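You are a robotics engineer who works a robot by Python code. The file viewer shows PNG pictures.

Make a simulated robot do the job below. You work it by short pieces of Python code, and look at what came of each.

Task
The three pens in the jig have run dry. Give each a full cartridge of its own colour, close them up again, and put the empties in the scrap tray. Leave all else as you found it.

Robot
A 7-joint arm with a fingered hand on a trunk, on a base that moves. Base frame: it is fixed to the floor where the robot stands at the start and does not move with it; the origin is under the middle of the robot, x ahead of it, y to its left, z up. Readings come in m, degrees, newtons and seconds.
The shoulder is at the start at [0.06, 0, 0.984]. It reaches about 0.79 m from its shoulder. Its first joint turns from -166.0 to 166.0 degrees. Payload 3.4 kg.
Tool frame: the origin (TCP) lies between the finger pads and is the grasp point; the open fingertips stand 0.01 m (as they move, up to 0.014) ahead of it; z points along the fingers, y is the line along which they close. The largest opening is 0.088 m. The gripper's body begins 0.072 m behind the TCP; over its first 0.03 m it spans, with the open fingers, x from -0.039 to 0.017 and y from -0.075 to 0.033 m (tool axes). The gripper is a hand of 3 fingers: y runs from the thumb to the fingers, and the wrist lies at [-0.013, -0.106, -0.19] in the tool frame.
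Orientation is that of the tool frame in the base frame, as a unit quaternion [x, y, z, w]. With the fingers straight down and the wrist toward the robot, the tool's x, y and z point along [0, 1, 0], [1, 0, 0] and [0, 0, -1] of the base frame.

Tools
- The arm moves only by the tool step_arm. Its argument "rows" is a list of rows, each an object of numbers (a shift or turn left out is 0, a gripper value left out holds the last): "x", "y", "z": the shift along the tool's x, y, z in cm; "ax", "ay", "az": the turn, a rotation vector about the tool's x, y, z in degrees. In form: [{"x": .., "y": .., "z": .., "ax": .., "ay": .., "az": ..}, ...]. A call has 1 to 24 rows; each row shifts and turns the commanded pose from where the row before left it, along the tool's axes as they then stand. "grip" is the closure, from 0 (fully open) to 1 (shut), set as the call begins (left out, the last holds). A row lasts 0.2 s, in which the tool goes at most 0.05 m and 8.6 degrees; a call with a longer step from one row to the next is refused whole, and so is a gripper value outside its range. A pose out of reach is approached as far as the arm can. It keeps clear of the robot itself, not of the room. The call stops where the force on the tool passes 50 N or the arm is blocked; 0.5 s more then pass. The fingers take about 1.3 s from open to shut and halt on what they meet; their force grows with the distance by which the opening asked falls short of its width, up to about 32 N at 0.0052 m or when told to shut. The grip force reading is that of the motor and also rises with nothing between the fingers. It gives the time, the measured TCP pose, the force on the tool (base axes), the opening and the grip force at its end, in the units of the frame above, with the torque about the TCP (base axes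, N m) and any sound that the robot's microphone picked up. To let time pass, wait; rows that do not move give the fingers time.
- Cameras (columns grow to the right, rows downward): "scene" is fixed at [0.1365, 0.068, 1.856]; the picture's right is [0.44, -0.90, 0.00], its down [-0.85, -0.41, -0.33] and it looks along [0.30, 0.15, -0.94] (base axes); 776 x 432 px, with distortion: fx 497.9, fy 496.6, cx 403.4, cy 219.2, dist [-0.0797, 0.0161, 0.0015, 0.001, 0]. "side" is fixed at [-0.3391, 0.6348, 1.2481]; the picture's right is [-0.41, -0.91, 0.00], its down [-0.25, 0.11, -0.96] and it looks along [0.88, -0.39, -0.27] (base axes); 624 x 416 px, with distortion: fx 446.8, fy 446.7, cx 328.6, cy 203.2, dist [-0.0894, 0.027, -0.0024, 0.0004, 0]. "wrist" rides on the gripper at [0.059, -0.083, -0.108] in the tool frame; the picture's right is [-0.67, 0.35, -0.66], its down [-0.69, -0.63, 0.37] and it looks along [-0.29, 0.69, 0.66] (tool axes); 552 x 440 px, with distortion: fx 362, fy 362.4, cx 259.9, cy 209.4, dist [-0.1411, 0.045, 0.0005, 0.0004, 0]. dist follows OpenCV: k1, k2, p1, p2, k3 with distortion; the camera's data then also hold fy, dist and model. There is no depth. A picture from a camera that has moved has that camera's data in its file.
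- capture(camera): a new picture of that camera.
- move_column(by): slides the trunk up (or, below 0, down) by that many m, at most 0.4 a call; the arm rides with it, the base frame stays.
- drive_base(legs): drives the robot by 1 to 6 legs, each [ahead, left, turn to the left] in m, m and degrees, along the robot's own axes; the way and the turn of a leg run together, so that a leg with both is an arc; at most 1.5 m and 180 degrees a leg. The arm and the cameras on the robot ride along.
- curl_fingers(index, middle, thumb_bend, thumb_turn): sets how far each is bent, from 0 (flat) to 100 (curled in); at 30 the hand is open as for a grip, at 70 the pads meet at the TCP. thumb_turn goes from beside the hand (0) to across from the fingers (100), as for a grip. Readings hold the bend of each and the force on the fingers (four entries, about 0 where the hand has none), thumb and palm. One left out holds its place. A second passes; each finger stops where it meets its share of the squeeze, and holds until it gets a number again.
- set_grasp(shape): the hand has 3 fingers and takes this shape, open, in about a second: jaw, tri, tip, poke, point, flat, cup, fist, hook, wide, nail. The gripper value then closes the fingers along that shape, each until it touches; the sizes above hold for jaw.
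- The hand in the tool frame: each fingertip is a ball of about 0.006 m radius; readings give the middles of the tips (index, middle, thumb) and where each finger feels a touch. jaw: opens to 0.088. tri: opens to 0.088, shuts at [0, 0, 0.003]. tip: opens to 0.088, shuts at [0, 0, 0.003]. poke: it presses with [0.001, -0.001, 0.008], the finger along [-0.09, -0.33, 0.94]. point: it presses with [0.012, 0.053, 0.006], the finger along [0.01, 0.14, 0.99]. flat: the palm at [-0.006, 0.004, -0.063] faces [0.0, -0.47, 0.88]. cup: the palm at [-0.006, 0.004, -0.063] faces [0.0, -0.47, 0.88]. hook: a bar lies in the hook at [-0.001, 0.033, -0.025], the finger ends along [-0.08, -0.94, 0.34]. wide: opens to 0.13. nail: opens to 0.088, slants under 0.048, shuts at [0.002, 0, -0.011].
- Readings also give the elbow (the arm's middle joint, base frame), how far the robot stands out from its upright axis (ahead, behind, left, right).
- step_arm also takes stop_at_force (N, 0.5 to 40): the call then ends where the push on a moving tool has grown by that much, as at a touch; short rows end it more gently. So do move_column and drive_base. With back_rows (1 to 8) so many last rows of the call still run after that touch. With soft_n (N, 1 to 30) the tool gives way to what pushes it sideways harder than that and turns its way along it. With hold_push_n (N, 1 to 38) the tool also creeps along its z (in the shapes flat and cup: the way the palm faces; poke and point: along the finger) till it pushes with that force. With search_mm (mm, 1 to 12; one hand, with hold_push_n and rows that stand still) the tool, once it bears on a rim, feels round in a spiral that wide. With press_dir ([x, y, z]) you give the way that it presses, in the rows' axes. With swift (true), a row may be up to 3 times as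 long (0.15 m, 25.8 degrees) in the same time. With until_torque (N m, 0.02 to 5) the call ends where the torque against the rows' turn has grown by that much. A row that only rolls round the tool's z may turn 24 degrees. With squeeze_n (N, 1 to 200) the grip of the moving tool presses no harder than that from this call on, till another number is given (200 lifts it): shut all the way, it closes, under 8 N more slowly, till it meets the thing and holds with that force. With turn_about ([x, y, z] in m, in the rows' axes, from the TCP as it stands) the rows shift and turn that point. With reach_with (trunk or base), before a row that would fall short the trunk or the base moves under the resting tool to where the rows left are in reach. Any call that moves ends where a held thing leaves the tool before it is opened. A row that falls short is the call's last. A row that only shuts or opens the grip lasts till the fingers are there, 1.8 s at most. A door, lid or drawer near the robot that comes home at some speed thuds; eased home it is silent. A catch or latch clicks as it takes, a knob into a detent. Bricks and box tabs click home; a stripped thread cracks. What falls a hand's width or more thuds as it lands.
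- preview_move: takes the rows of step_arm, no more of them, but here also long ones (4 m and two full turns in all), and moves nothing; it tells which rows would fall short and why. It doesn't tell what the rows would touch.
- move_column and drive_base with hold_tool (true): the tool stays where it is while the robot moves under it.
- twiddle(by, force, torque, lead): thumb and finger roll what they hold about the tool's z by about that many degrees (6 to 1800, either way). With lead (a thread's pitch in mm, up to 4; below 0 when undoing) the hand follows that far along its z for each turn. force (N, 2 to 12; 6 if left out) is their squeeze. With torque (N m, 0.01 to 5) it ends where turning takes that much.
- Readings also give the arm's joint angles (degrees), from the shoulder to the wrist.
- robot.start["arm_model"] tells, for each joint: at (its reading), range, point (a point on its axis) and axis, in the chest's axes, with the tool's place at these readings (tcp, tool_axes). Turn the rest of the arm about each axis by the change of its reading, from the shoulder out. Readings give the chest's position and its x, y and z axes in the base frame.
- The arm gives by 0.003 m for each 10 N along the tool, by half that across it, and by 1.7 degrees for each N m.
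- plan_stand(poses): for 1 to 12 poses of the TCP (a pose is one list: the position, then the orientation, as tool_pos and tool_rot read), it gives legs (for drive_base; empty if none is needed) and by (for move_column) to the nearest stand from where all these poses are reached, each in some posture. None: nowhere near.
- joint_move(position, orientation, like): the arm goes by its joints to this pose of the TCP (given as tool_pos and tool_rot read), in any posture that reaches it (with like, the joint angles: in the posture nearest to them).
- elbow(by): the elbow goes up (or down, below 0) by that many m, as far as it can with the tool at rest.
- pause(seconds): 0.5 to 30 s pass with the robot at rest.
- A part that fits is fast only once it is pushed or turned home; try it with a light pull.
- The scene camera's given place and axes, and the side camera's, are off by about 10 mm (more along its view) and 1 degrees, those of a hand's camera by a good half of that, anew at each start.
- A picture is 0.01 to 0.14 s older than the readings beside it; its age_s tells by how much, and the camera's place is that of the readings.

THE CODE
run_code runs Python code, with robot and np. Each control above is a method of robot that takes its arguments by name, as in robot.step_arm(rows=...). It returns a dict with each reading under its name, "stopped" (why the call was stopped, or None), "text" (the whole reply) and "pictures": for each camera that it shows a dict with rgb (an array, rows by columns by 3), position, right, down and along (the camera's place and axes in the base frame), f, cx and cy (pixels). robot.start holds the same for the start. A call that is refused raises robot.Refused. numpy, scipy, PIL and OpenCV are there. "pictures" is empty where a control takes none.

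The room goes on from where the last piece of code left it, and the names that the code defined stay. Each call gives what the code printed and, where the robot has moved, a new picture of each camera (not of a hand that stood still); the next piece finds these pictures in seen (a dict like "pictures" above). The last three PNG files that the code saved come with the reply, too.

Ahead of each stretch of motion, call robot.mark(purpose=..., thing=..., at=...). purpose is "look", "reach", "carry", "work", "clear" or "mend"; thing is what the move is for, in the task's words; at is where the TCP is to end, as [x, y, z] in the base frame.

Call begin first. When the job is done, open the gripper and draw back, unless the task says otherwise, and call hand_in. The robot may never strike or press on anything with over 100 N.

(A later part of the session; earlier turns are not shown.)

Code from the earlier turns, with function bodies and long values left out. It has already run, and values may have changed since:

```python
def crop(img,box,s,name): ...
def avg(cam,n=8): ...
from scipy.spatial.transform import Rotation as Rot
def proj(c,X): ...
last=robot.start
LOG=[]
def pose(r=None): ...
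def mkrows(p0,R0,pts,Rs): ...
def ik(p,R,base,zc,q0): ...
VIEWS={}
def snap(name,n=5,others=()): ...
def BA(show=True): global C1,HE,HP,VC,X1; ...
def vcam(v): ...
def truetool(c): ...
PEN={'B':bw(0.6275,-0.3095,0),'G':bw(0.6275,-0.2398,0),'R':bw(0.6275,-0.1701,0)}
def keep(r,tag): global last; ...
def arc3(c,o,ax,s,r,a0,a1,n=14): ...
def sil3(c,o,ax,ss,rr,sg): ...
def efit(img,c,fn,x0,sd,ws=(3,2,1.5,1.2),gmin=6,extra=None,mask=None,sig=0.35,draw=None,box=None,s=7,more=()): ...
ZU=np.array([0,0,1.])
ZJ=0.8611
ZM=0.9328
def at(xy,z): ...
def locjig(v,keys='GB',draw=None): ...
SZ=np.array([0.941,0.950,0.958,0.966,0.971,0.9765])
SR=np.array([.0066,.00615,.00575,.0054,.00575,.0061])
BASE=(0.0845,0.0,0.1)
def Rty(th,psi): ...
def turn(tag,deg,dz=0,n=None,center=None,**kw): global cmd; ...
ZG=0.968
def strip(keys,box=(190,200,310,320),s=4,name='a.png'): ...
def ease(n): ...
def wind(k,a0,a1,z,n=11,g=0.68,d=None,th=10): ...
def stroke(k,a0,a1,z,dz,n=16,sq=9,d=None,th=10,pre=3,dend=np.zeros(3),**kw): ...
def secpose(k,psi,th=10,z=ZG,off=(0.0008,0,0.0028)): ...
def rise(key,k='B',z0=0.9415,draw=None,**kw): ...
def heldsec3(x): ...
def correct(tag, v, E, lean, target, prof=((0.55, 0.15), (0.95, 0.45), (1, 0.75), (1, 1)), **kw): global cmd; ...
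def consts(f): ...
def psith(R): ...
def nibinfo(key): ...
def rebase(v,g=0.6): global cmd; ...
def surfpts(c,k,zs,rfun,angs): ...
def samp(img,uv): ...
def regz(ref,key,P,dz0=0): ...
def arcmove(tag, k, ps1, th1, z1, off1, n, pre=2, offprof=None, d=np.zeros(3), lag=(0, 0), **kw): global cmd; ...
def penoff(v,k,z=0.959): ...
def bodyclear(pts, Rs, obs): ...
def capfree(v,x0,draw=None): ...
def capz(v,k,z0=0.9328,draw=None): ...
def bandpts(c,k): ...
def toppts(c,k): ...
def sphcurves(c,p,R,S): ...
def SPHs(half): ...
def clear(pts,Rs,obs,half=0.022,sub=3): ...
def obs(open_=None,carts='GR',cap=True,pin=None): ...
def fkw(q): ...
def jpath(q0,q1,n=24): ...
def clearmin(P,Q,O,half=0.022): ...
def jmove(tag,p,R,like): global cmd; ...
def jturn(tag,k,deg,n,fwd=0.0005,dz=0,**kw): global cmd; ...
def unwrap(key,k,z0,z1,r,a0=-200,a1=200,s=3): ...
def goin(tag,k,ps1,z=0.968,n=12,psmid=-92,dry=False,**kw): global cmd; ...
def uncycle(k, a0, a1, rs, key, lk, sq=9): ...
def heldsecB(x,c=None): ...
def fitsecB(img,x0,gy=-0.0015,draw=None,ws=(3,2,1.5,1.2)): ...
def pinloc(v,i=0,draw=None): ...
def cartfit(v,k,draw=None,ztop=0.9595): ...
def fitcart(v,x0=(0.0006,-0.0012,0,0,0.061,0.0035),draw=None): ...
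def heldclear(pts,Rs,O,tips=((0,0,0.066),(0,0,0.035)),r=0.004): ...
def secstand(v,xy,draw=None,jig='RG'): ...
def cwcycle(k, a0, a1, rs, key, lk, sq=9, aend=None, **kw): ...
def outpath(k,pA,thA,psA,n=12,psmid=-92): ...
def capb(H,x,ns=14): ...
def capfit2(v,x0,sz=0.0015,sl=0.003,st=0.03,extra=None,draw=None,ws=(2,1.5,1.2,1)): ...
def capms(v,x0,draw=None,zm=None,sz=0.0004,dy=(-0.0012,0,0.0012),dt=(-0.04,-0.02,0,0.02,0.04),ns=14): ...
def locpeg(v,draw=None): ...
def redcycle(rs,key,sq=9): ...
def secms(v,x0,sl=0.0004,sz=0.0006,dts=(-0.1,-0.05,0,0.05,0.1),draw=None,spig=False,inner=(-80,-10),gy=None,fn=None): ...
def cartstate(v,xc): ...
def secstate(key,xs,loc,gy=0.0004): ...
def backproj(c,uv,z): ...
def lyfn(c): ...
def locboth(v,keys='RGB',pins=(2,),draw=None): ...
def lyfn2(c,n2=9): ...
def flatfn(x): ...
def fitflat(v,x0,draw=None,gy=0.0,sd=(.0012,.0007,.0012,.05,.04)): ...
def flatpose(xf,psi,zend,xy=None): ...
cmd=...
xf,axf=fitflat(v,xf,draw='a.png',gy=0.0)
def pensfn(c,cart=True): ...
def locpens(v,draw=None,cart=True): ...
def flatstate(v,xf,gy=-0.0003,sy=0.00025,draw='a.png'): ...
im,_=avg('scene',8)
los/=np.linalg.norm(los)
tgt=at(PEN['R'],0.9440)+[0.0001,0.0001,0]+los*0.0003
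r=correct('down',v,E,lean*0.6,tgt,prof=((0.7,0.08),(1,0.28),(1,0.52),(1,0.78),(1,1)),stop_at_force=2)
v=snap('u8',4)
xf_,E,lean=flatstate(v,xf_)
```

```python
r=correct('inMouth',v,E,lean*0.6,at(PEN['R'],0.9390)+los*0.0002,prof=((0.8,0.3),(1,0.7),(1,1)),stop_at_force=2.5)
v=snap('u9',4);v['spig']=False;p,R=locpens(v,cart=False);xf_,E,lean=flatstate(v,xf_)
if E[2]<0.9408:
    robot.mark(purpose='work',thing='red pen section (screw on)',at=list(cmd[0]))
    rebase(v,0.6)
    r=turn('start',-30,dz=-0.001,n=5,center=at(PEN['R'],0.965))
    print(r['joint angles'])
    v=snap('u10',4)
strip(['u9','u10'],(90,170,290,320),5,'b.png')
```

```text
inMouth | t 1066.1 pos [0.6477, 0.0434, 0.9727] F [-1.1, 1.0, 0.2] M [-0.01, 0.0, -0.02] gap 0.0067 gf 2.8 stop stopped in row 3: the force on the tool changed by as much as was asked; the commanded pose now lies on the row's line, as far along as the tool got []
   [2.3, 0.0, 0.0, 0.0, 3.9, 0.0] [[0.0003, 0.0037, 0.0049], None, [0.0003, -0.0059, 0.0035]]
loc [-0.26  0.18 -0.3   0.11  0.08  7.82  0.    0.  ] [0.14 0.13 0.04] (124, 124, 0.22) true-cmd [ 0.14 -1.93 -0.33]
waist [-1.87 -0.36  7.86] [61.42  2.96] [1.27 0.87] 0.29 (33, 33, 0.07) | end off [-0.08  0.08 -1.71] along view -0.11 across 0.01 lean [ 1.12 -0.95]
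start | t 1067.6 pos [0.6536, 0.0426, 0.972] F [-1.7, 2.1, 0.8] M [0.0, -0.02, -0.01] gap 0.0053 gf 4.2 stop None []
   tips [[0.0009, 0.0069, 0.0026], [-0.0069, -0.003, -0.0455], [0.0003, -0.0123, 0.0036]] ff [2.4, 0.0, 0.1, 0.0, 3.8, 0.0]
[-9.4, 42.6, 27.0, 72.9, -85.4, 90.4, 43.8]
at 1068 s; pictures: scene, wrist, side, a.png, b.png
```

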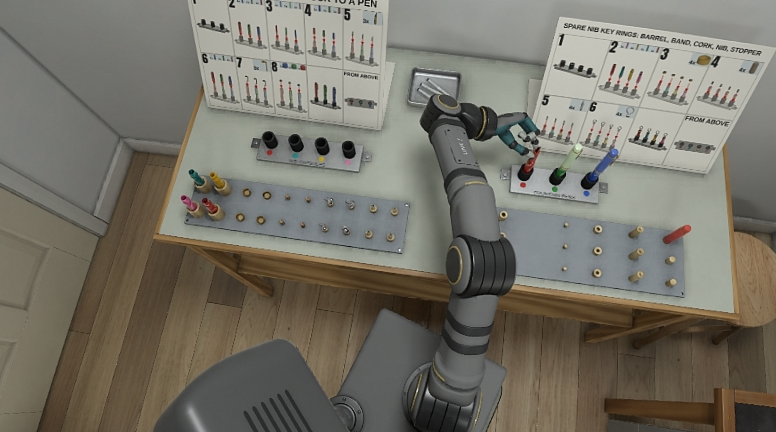

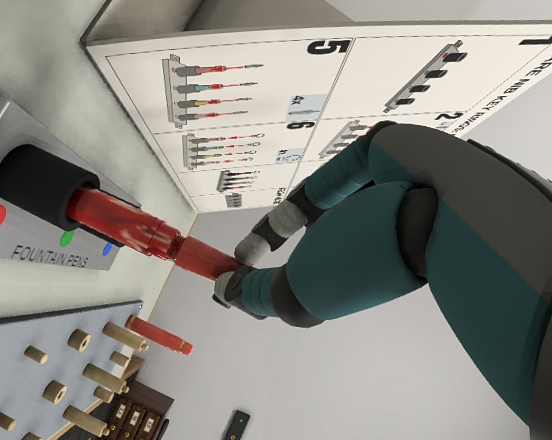

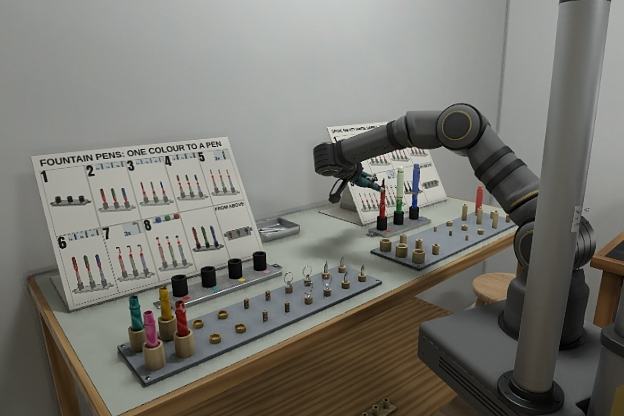

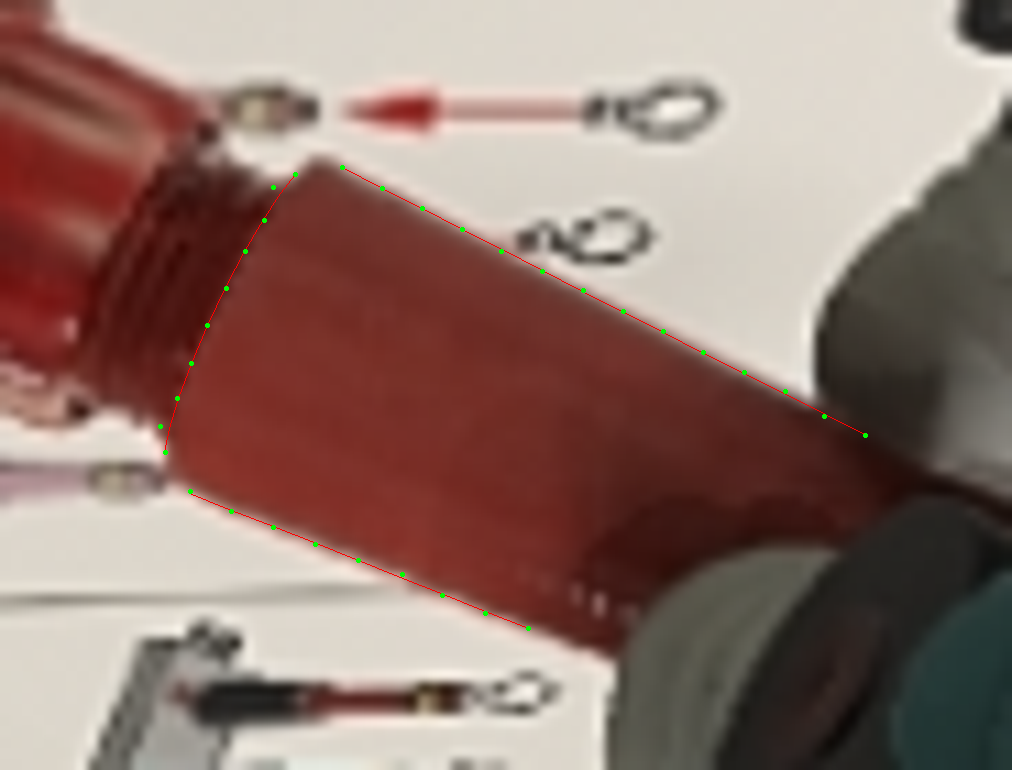

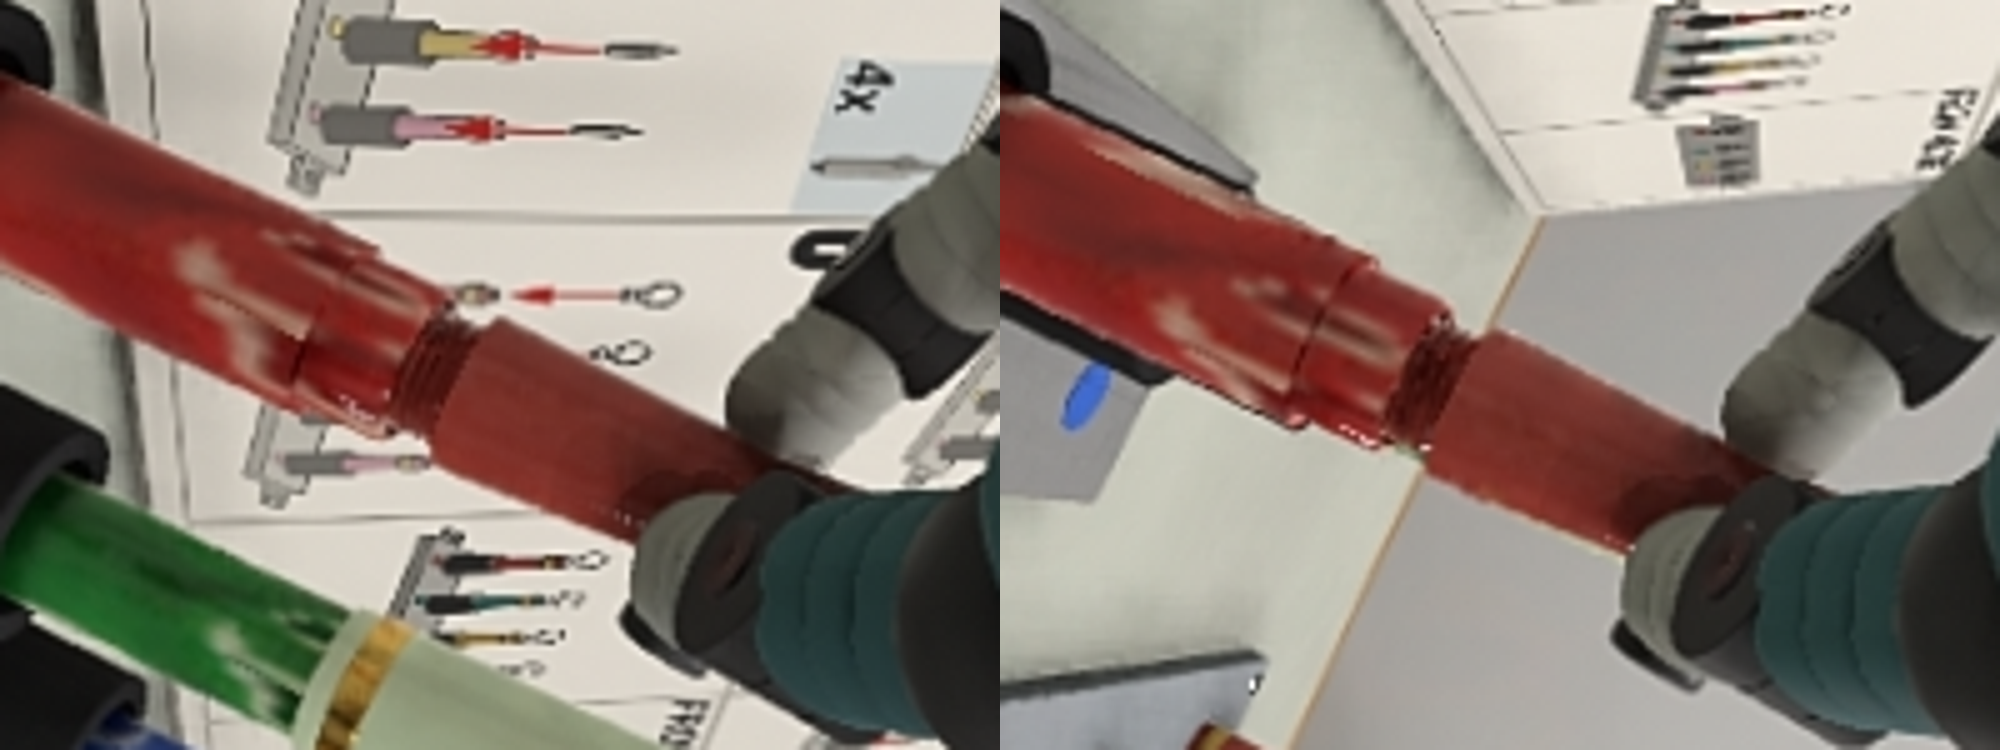

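```python
ps0,th0=psith(cmd[1]);print(ps0,th0)
rs=0.0045;z1=0.9657+rs
n=15;u=ease(n);ut=np.clip(u/0.72,0,1);up=np.clip((u-0.3)/0.7,0,1)
Q0=Rot.from_matrix(cmd[1]@Rty(th0,ps0).T).as_rotvec();OFF=np.array([0.0008,0,0.0028])
a0=cmd[0]+cmd[1]@OFF;a1=at(PEN['R'],z1)
Rs=[Rot.from_rotvec(Q0*(1-a)).as_matrix()@Rty(th0+(10-th0)*a,ps0+(40-ps0)*b) for a,b in zip(ut,up)]
pts=[a0+(a1-a0)*min(1,f*1.8)+[0,0,0.006*np.sin(np.pi*min(1,f/0.95))]-R@OFF for f,R in zip(u,Rs)]
print(np.round([np.degrees(Rot.from_matrix(a.T@b).magnitude()) for a,b in zip([cmd[1]]+Rs[:-1],Rs)],1))
qq=np.array(last['joint angles'])
for p,R in zip(pts,Rs):
    qq,e=ik(p,R,BASE,0.982,qq);nib=R.T@(at(PEN['R'],1.006)-p)
    print(np.round(psith(R)),np.round(qq).astype(int),'nib to middle tip',round(np.linalg.norm(nib-[-0.007,-0.003,-0.0405])*1000))
print(clear([cmd[0]]+pts,[cmd[1]]+Rs,obs('R',carts=''),half=0.021))
```

```text
-31.83152503906828 -60.171663051246085
[ 3.8  6.9  6.9  6.9  7.3 10.1 10.1 10.1 10.1 10.1  8.4  7.3  7.3  7.3  4. ]
[-32. -56.] [ -7  40  28  75 -83  88  45] nib to middle tip 38
[-32. -49.] [ -4  37  31  77 -79  84  47] nib to middle tip 33
[-32. -43.] [  0  33  33  79 -75  79  49] nib to middle tip 28
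[-32. -36.] [  4  30  34  82 -70  74  50] nib to middle tip 24
[-30. -29.] [ 10  26  37  86 -65  66  49] nib to middle tip 20
[-22. -22.] [ 18  20  40  92 -57  53  42] nib to middle tip 17
[-15. -15.] [ 28  18  44  95 -45  43  29] nib to middle tip 15
[-8. -8.] [ 40  19  53  95 -32  38  12] nib to middle tip 14
[-0. -1.] [ 51  26  63  93 -23  39  -2] nib to middle tip 15
[7. 6.] [ 55  35  69  87 -19  45 -13] nib to middle tip 17
[14. 10.] [ 54  42  71  81 -17  52 -21] nib to middle tip 18
[21. 10.] [ 52  46  72  77 -18  57 -28] nib to middle tip 17
[29. 10.] [ 49  50  73  72 -18  63 -35] nib to middle tip 17
[36. 10.] [ 46  54  73  66 -19  69 -42] nib to middle tip 16
[40. 10.] [ 44  56  73  62 -19  73 -45] nib to middle tip 16
{'penB': (61, 15.0, 8), 'penG': (18, 15.0, 8), 'penR': (6, 8.0, 3), 'cap': (246, 15.0, 10), 'tall0': (224, 14.0, 8), 'tall1': (242, 13.3, 8), 'tall2': (265, 13.0, 9)}
at 1068 s; pictures: none, as the robot has not moved
```

```python
robot.mark(purpose='work',thing='red pen section (screw on)',at=list(pts[-1]))
r=keep(robot.step_arm(rows=[dict(x=0)]+mkrows(cmd[0],cmd[1],pts,Rs),grip=0.66,swift=True),'upright');cmd=[pts[-1],Rs[-1]];print(r['joint angles'],r['finger forces'])
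if r['stopped']: cmd=list(pose(r))
v=snap('w0');v['k']='R';locjig(v,'RG');rebase(v,0.5)
RK=dict(sides=((0.004,0.034),None),foot=(-75,20),far=(-135,-100),inner=None)
x=rise('w0','R',0.945,draw='a.png',**RK)
p,R=truetool(v['true']);print(R.T@(at(PEN['R'],z1)-p)*1000)
```

```text
upright | t 1072.3 pos [0.6511, 0.0336, 0.974] F [0.4, 0.0, 0.1] M [0.02, -0.03, -0.01] gap 0.0326 gf 0.1 stop None []
[42.9, 54.6, 70.5, 61.6, -17.2, 72.7, -46.2] [0.0, 0.0, 0.0, 0.0, 0.1, 0.0]
loc [ 0.19  1.24  0.57  0.01 -0.  ] (61, 96, 0.05) true [0.6509 0.0319 0.9742] true-cmd [ 0.59 -1.84  1.42] [-0.19  0.13  0.04]
w0 [ 0.15 -0.18  4.01] -0.01 [0.16 0.17 0.36] (44, 44, 0.14)
[2.0021 1.269  4.4541]
at 1072 s; pictures: scene, wrist, side, a.png
```

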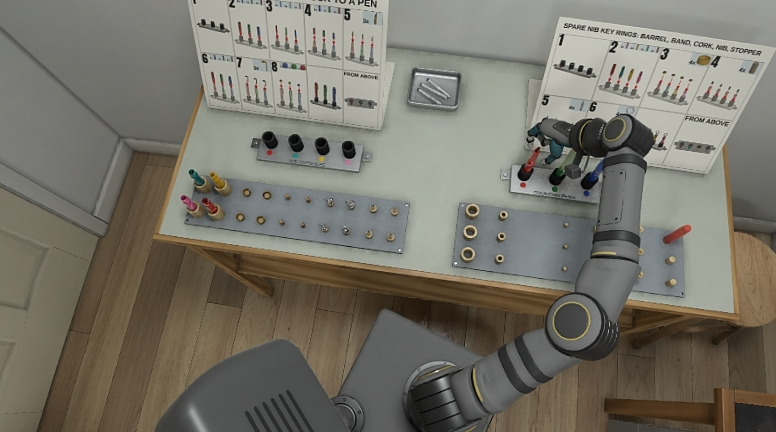

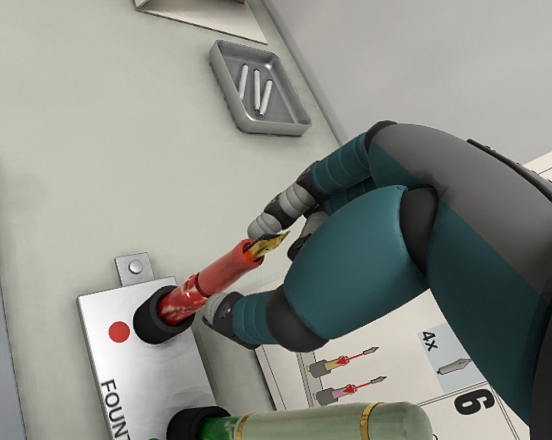

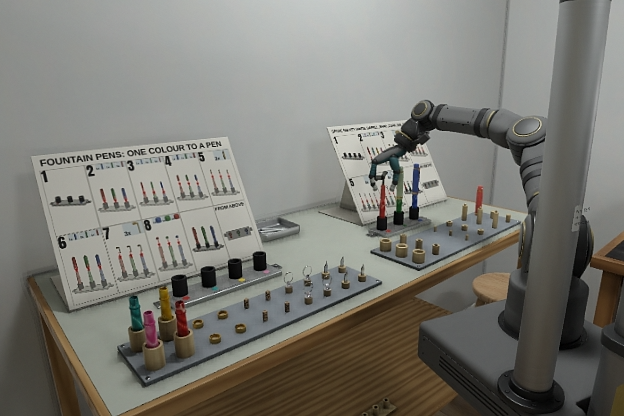

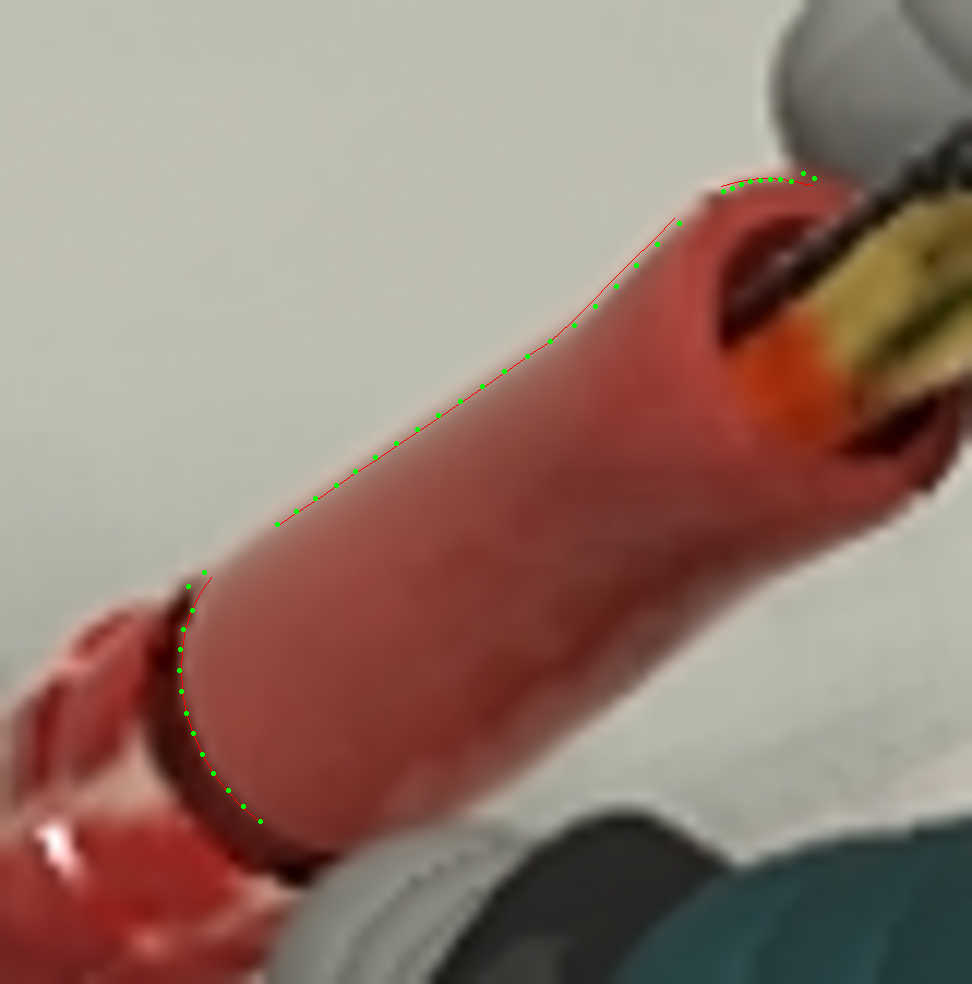

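```python
def redcw(rs,key,sq=9,back=True,**kw):
    z=0.9657+rs
    robot.mark(purpose='work',thing='red pen section (screw on)',at=list(secpose('R',-130,10,z)[0]))
    r=stroke('R',40,-130,z,-0.0009,n=20,sq=sq,pre=4,**kw)
    v=snap(key+'e',3);v['k']='R'
    if r['stopped'] or 'short' in r['text'] or np.linalg.norm(r['wrist_force'])>7: print(r['text'][:300]);return False
    if not back: return True
    r=wind('R',-130,40,z-0.00055,n=14)
    if r['stopped'] or 'short' in r['text']: print(r['text'][:300]);return False
    v=snap(key);v['k']='R';locjig(v,'RG');rebase(v,0.5);rise(key,'R',0.9405+rs-0.00055,**RK);return True
P=[secpose('R',a,10,0.970) for a in np.linspace(40,-130,21)]
rp=robot.preview_move(rows=mkrows(cmd[0],cmd[1],[a for a,b in P],[b for a,b in P]));print(rp['text'][:200])
rs=0.0045
if 'every row is in reach' in rp['text']:
    for i in (1,2,3):
        if not redcw(rs,'w%d'%i): break
        rs-=0.00055
strip([k for k in ['w0','w1','w2','w3'] if k in VIEWS],(190,215,310,315),4)
```

```text
every row is in reach
fingertips at the last pose, as now bent (base frame): [[0.641, 0.015, 0.969], [0.636, 0.043, 1.009], [0.657, 0.055, 0.97]]
stroke | t 1077.5 pos [0.6474, 0.0366, 0.9733] F [-7.1, 2.3, 0.4] M [0.01, 0.01, 0.05] gap 0.0087 gf 8.6 stop None []
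   err [-0.7  1.7  1.4] [-0.3 -0.3  0.1] q [-7.3, 46.5, 20.6, 48.5, -48.4, 106.1, 133.9] tips [[0.0008, 0.0092, 0.0036], [-0.0004, -0.0104, 0.0023]] ff [7.5, 0.0, 0.0, 0.0, 9.4, 0.0]
clock: 1077.5
tool_pos: [0.6474, 0.0366, 0.9733]
tool_rot: [0.978, -0.187, 0.089, 0.018]
wrist_force: [-7.1, 2.3, 0.4]
moment: [0.01, 0.01, 0.05]
finger_gap: 0.0087
grasp_force: 8.6
shape: tip
bend: [67.0, 100.0, 66.0, 100.0]
finger forces: [7.5, 0.0, 0.0, 0.0, 9.4, 0.0]
fingertips: [[0.0008, 0.0092
at 1078 s; pictures: scene, wrist, side, a.png
```

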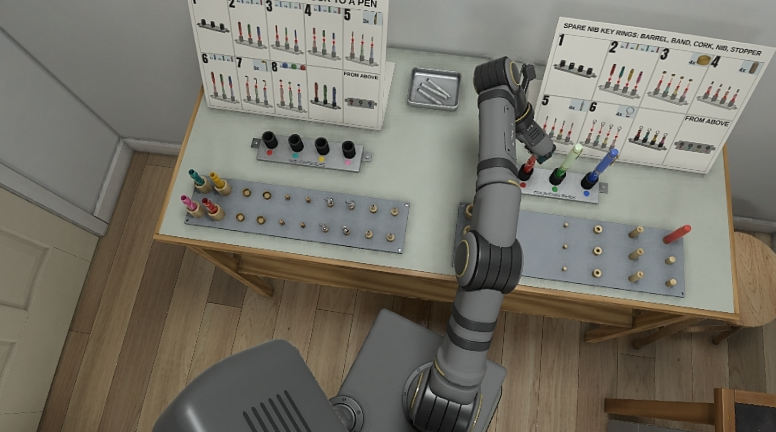

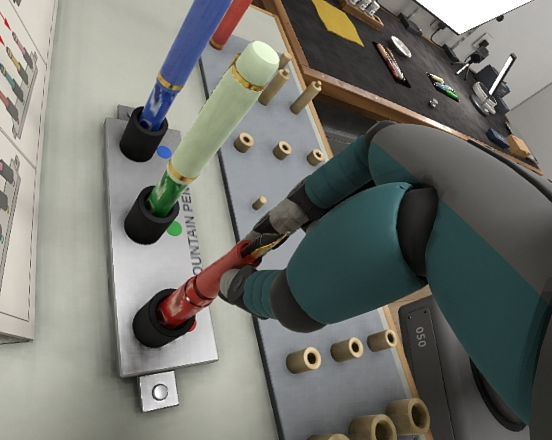

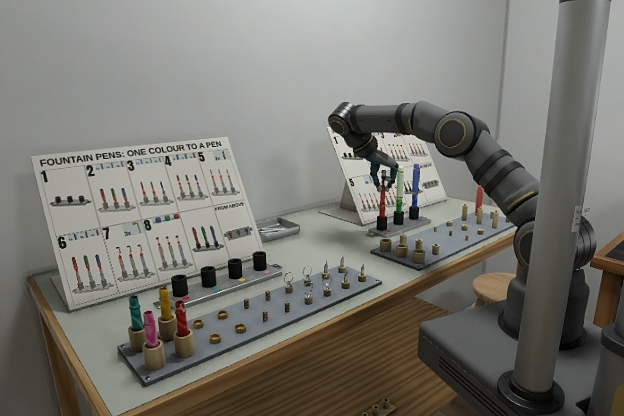

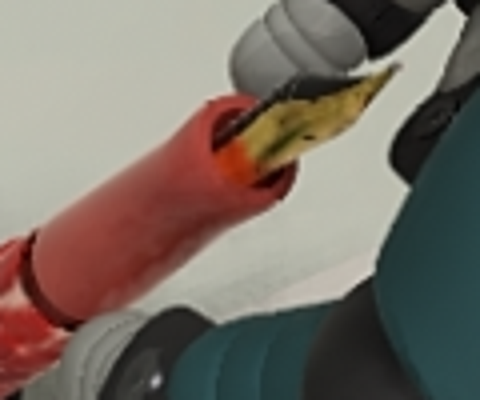

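```python
v=VIEWS['w1e'];p,R=locjig(v,'RG');print(R.T@(at(PEN['R'],0.970)-p)*1000,last.get('touch'),R.T@np.array(last['wrist_force']))
x=rise('w1e','R',0.9447,draw='a.png',**RK)
F=np.array(last['wrist_force']);print(np.array(last['moment'])+np.cross(p-at(PEN['R'],p[2]),F))
strip(['w0','w1e'],(170,215,310,325),7,'b.png')
for k in ['i%d'%i for i in range(0,11)]:
    vv=VIEWS[k]
    if 'true' in vv:
        p_,R_=truetool(vv['true']);print(k,np.round(psith(R_)),((p_-vv['cmd'][0])*1000).round(1))
for i in range(261,278,2): print(LOG[i][0],LOG[i][1]['wrist_force'],LOG[i][1]['moment'],LOG[i][1].get('touch'))
```

```text
loc [-0.09  1.51  0.95 -0.02  0.02] (89, 96, 0.11) true [0.6469 0.0349 0.973 ] true-cmd [-1.19  0.03  1.1 ] [-0.22 -0.28  0.15]
[ 1.8106 -0.4107  3.4007] [[0.0027, 0.0042, 0.0025], None, [0.001, -0.0059, 0.0022]] [-7.255   0.4826 -1.7296]
w1e [ 0.76 -0.17  3.71] 0.02 [0.13 0.2  0.35] (44, 44, 0.13)
[0.0102 0.0109 0.0481]
i0 [-130.   11.] [-0.4  1.   1.2]
i1 [30. 10.] [-0.9  1.5  0.7]
i2 [30. 10.] [-0.7 -1.4  2.6]
i3 [30. 10.] [-0.3  0.2  1.5]
i4 [30. 10.] [-1.  -0.7  1.3]
i5 [30. 10.] [-0.9 -0.8  1.8]
i6 [30. 10.] [-1.2 -0.8  0.8]
i7 [30. 10.] [-1.1  0.1  1.7]
i8 [30. 10.] [-2.3 -0.2  1.6]
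i9 [30. 10.] [-0.6 -0.8  2. ]
i10 [-130.   10.] [ 0.4 -0.2  1.4]
stroke [-2.1, 0.4, 0.5] [-0.01, -0.03, -0.03] [[0.0008, 0.0061, 0.0031], None, [0.001, -0.0059, 0.0024]]
stroke [-2.8, 1.2, -0.9] [0.01, 0.03, 0.01] [[0.0011, 0.0067, 0.0023], None, [0.0008, -0.0052, 0.004]]
stroke [-1.6, 0.0, 0.0] [0.02, 0.0, 0.0] [[0.0002, 0.0055, 0.0032], None, [0.001, -0.0056, 0.003]]
stroke [-1.0, 0.8, 0.0] [-0.03, 0.02, 0.0] [[0.001, 0.0062, 0.0041], None, [0.001, -0.0054, 0.0027]]
stroke [-0.1, -2.9, 1.2] [-0.03, 0.01, -0.01] [[-0.0001, 0.0057, 0.0035], None, [-0.0006, -0.0065, 0.0018]]
stroke [-0.2, -3.1, -0.5] [-0.07, 0.03, 0.01] [[0.0013, 0.0061, 0.004], None, [0.0008, -0.0065, 0.0021]]
stroke [-3.1, -0.3, -0.2] [-0.03, 0.0, 0.0] [[0.0003, 0.0054, 0.0036], None, [0.0004, -0.0072, 0.0019]]
stroke [-4.2, 1.7, -0.4] [0.0, -0.02, 0.01] [[0.001, 0.0062, 0.0029], None, [0.0011, -0.0061, 0.0034]]
stroke [-2.9, -2.2, 0.0] [-0.02, -0.03, 0.05] [[0.0006, 0.0062, 0.0036], None, [-0.0005, -0.0059, 0.0022]]
at 1078 s; pictures: a.png, b.png
```

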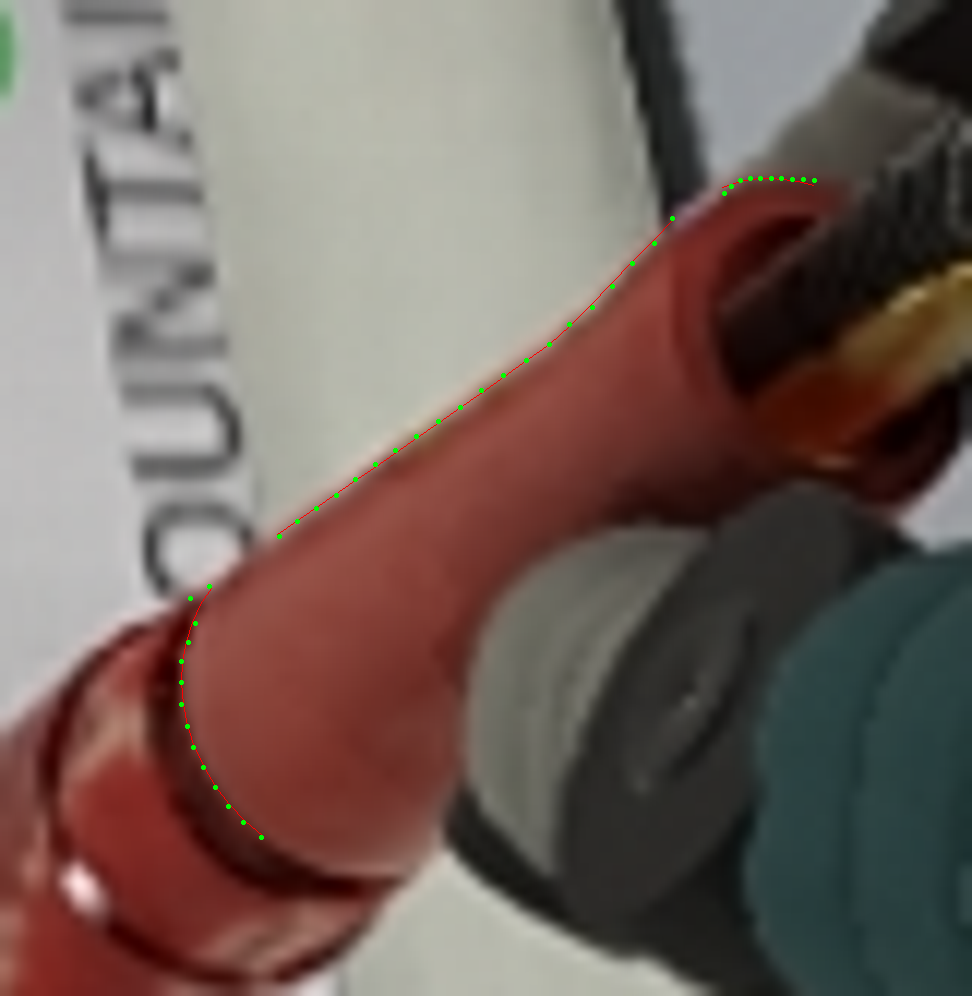

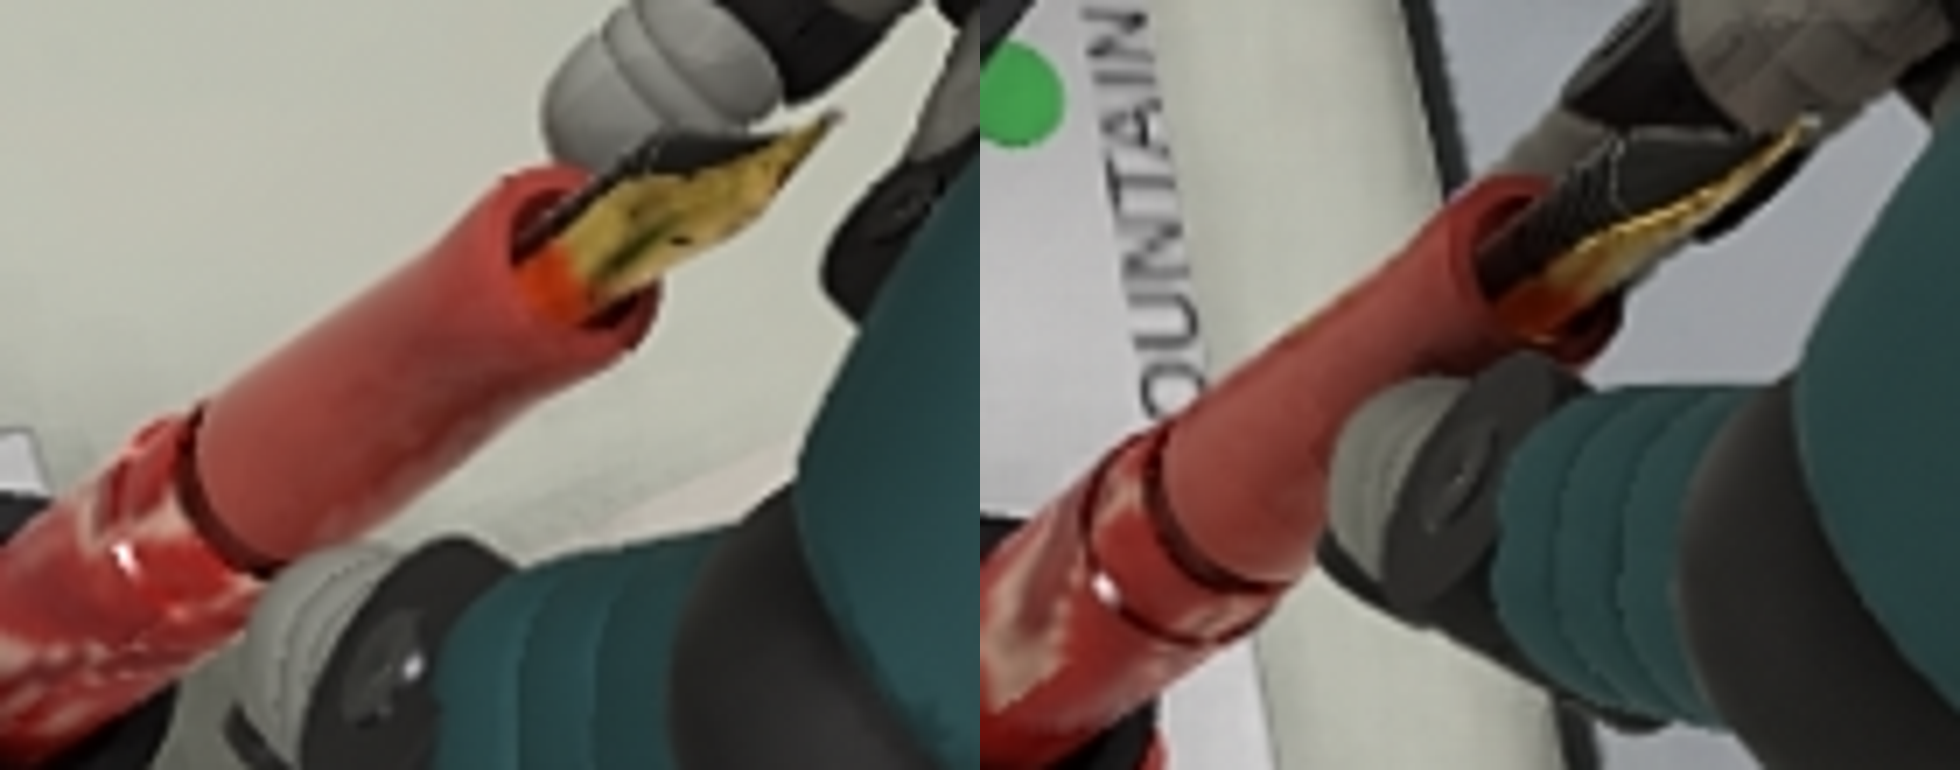

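```python
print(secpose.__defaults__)
secpose.__defaults__=(10,ZG,(0.0003,0,0.0028))
r=wind('R',-130,40,0.9657+0.004,n=14)
v=snap('w1');v['k']='R';p,R=locjig(v,'RG');rebase(v,0.7);rise('w1','R',0.9445,**RK);print(R.T@(at(PEN['R'],0.9697)-p)*1000)
rs=0.004
def redcw(rs,key,sq=9,back=True,**kw):
    z=0.9657+rs
    robot.mark(purpose='work',thing='red pen section (screw on)',at=list(secpose('R',-130,10,z)[0]))
    r=stroke('R',40,-130,z,-0.0009,n=20,sq=sq,pre=4,**kw)
    v=snap(key+'e',3);v['k']='R'
    if r['stopped'] or 'short' in r['text'] or np.linalg.norm(r['wrist_force'])>7: print(r['text'][:300]);return False
    if not back: return True
    r=wind('R',-130,40,z-0.00055,n=14)
    if r['stopped'] or 'short' in r['text']: print(r['text'][:300]);return False
    v=snap(key);v['k']='R';p,R=locjig(v,'RG');rebase(v,0.7);rise(key,'R',0.9405+rs-0.00055,**RK);print('   pen in tool',(R.T@(at(PEN['R'],z)-p)*1000).round(1));return True
for i in (2,3):
    if not redcw(rs,'w%d'%i): break
    rs-=0.00055
strip([k for k in ['w0','w1','w2','w3'] if k in VIEWS],(190,215,310,315),4)
```

```text
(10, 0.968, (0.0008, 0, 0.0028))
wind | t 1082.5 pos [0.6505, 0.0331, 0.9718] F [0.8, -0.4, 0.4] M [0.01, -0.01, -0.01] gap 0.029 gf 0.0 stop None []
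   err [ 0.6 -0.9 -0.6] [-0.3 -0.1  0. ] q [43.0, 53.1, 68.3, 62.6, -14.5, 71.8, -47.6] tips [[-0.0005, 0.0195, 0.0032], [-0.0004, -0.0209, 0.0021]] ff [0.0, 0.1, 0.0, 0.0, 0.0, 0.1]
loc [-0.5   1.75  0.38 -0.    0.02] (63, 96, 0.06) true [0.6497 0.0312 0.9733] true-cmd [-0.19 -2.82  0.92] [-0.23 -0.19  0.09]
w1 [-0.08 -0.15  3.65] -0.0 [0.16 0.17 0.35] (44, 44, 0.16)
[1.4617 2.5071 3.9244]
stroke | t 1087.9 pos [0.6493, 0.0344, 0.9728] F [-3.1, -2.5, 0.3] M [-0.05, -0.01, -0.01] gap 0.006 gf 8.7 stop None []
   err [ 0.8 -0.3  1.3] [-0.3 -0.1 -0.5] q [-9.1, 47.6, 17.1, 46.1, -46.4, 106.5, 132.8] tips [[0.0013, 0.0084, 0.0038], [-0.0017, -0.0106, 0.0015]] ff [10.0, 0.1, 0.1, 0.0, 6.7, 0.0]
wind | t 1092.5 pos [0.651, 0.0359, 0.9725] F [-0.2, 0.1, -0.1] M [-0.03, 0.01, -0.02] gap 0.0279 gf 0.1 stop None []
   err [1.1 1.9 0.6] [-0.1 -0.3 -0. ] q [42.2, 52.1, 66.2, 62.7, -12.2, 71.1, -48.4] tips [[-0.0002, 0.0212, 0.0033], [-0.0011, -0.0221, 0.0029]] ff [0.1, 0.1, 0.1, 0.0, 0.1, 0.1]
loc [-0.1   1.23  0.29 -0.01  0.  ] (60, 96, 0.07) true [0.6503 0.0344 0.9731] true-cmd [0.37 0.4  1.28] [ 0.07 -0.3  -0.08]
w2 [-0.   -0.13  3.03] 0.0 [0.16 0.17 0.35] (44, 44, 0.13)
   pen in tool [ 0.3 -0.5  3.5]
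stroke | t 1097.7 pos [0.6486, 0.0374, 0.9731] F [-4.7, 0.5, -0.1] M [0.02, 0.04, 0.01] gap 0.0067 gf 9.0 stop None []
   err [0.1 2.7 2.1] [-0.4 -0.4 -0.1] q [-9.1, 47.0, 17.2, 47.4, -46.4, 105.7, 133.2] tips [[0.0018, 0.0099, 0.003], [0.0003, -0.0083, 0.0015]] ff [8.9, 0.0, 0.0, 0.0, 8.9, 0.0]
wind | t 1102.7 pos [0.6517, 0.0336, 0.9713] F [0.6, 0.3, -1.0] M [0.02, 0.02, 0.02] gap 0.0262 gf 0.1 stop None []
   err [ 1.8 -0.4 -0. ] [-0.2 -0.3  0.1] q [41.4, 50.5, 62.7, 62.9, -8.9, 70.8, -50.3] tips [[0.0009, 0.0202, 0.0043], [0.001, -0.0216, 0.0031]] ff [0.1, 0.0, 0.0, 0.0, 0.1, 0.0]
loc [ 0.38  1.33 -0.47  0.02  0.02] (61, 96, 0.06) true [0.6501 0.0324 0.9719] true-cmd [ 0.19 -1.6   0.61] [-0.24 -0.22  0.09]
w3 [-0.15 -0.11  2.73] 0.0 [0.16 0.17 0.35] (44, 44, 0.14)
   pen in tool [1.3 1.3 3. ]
at 1103 s; pictures: scene, wrist, side, a.png
```

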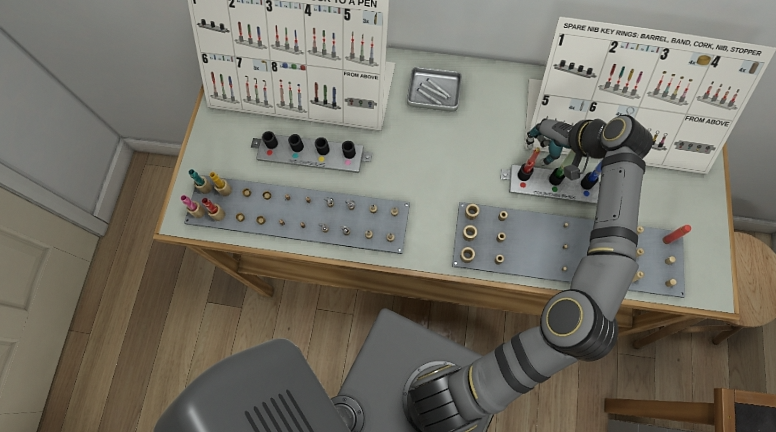

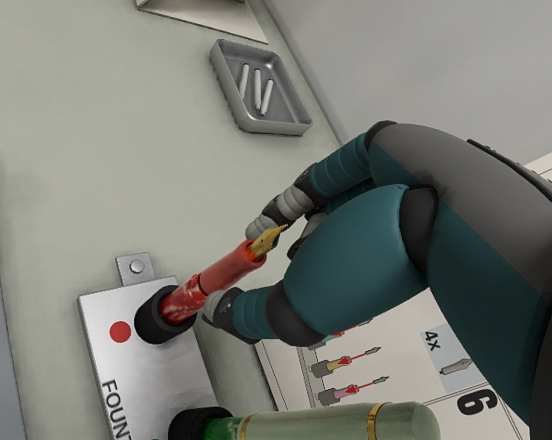

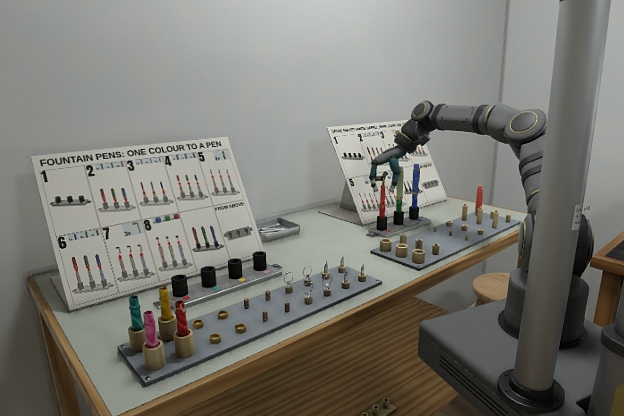

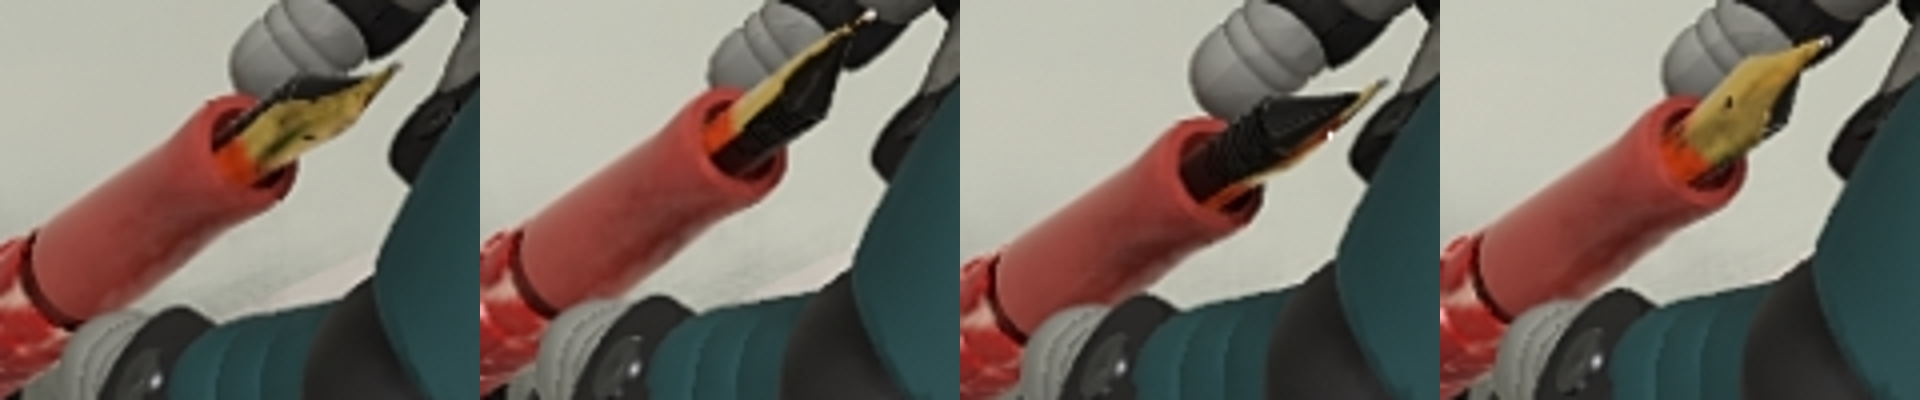

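```python
for i in (4,5,6):
    if not redcw(rs,'w%d'%i): break
    rs-=0.0005
strip([k for k in ['w3','w4','w5','w6'] if k in VIEWS],(190,215,310,315),4)
```

```text
stroke | t 1107.9 pos [0.6479, 0.0366, 0.9709] F [0.0, -0.9, -0.4] M [0.01, 0.01, -0.05] gap 0.0049 gf 8.8 stop None []
   err [-0.6  1.9  0.5] [-0.3  0.   0. ] q [-10.1, 46.7, 14.6, 47.4, -44.6, 105.2, 132.5] tips [[-0.0005, 0.0086, 0.0036], [0.0003, -0.0099, 0.0027]] ff [9.9, 0.0, 0.0, 0.0, 8.6, 0.0]
wind | t 1112.5 pos [0.6522, 0.0357, 0.9716] F [-0.2, -1.1, -0.5] M [-0.02, 0.01, 0.0] gap 0.029 gf 0.1 stop None []
   err [2.3 1.7 0.8] [ 0.1 -0.  -0. ] q [40.9, 50.4, 62.1, 62.4, -8.2, 71.1, -50.5] tips [[-0.0004, 0.0202, 0.0033], [0.0001, -0.0211, 0.002]] ff [0.0, 0.0, 0.0, 0.0, 0.0, 0.1]
loc [ 0.05  2.08  0.11 -0.02  0.01] (60, 96, 0.07) true [0.6503 0.0335 0.972 ] true-cmd [ 0.39 -0.52  1.22] [ 0.2  -0.04  0.05]
w4 [-0.01 -0.15  2.08] -0.01 [0.17 0.17 0.37] (44, 44, 0.18)
   pen in tool [0.8 0.2 3.6]
stroke | t 1117.8 pos [0.6497, 0.0355, 0.9715] F [-1.0, -2.9, 0.2] M [-0.03, -0.02, 0.04] gap 0.0061 gf 9.1 stop None []
   err [1.2 0.8 1.6] [-0.5 -0.1 -0.4] q [-10.7, 47.2, 13.6, 46.5, -44.1, 105.6, 132.2] tips [[0.0003, 0.0084, 0.0041], [0.0, -0.011, 0.0028]] ff [9.5, 0.0, 0.0, 0.1, 7.4, 0.1]
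wind | t 1122.3 pos [0.6515, 0.0351, 0.9717] F [-0.3, -0.1, -0.2] M [0.02, -0.01, -0.02] gap 0.0282 gf 0.1 stop None []
   err [1.6 1.1 1.4] [-0.1 -0.4 -0. ] q [40.5, 49.1, 60.0, 63.0, -6.1, 70.5, -51.6] tips [[-0.0007, 0.0197, 0.0041], [-0.0012, -0.0209, 0.0017]] ff [0.0, 0.1, 0.1, 0.0, 0.0, 0.0]
loc [ 0.67  1.95 -0.38 -0.01  0.03] (60, 96, 0.05) true [0.6502 0.0332 0.9721] true-cmd [ 0.33 -0.78  1.89] [ 0.04 -0.28  0.08]
w5 [ 0.17 -0.17  1.39] 0.03 [0.17 0.17 0.37] (44, 44, 0.19)
   pen in tool [0.8 0.5 4.2]
stroke | t 1127.6 pos [0.6486, 0.0364, 0.9699] F [-2.4, -3.4, 0.1] M [0.0, 0.03, 0.02] gap 0.006 gf 8.9 stop None []
   err [0.1 1.7 0.5] [-0.4  0.  -0.7] q [-10.5, 47.3, 13.7, 46.9, -44.1, 105.4, 132.6] tips [[0.0007, 0.0081, 0.0037], [0.0007, -0.0109, 0.0023]] ff [11.2, 0.0, 0.1, 0.1, 7.4, 0.0]
wind | t 1132.0 pos [0.6514, 0.0352, 0.9689] F [-0.4, -0.3, -0.5] M [-0.04, 0.0, 0.04] gap 0.0288 gf 0.1 stop None []
   err [ 1.5  1.2 -0.9] [-0.3 -0.  -0.2] q [39.9, 48.6, 58.5, 63.1, -4.9, 70.3, -52.0] tips [[-0.0001, 0.0201, 0.0027], [-0.0002, -0.0207, 0.0018]] ff [0.0, 0.0, 0.0, 0.0, 0.1, 0.0]
loc [0.89 1.3  0.14 0.01 0.01] (61, 96, 0.08) true [0.6498 0.0331 0.9703] true-cmd [-0.1  -0.91  0.54] [-0.16 -0.09 -0.13]
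w6 [-0.02 -0.13  1.2 ] 0.01 [0.17 0.17 0.35] (44, 44, 0.17)
   pen in tool [0.7 0.8 2.9]
at 1132 s; pictures: scene, wrist, side, a.png
```

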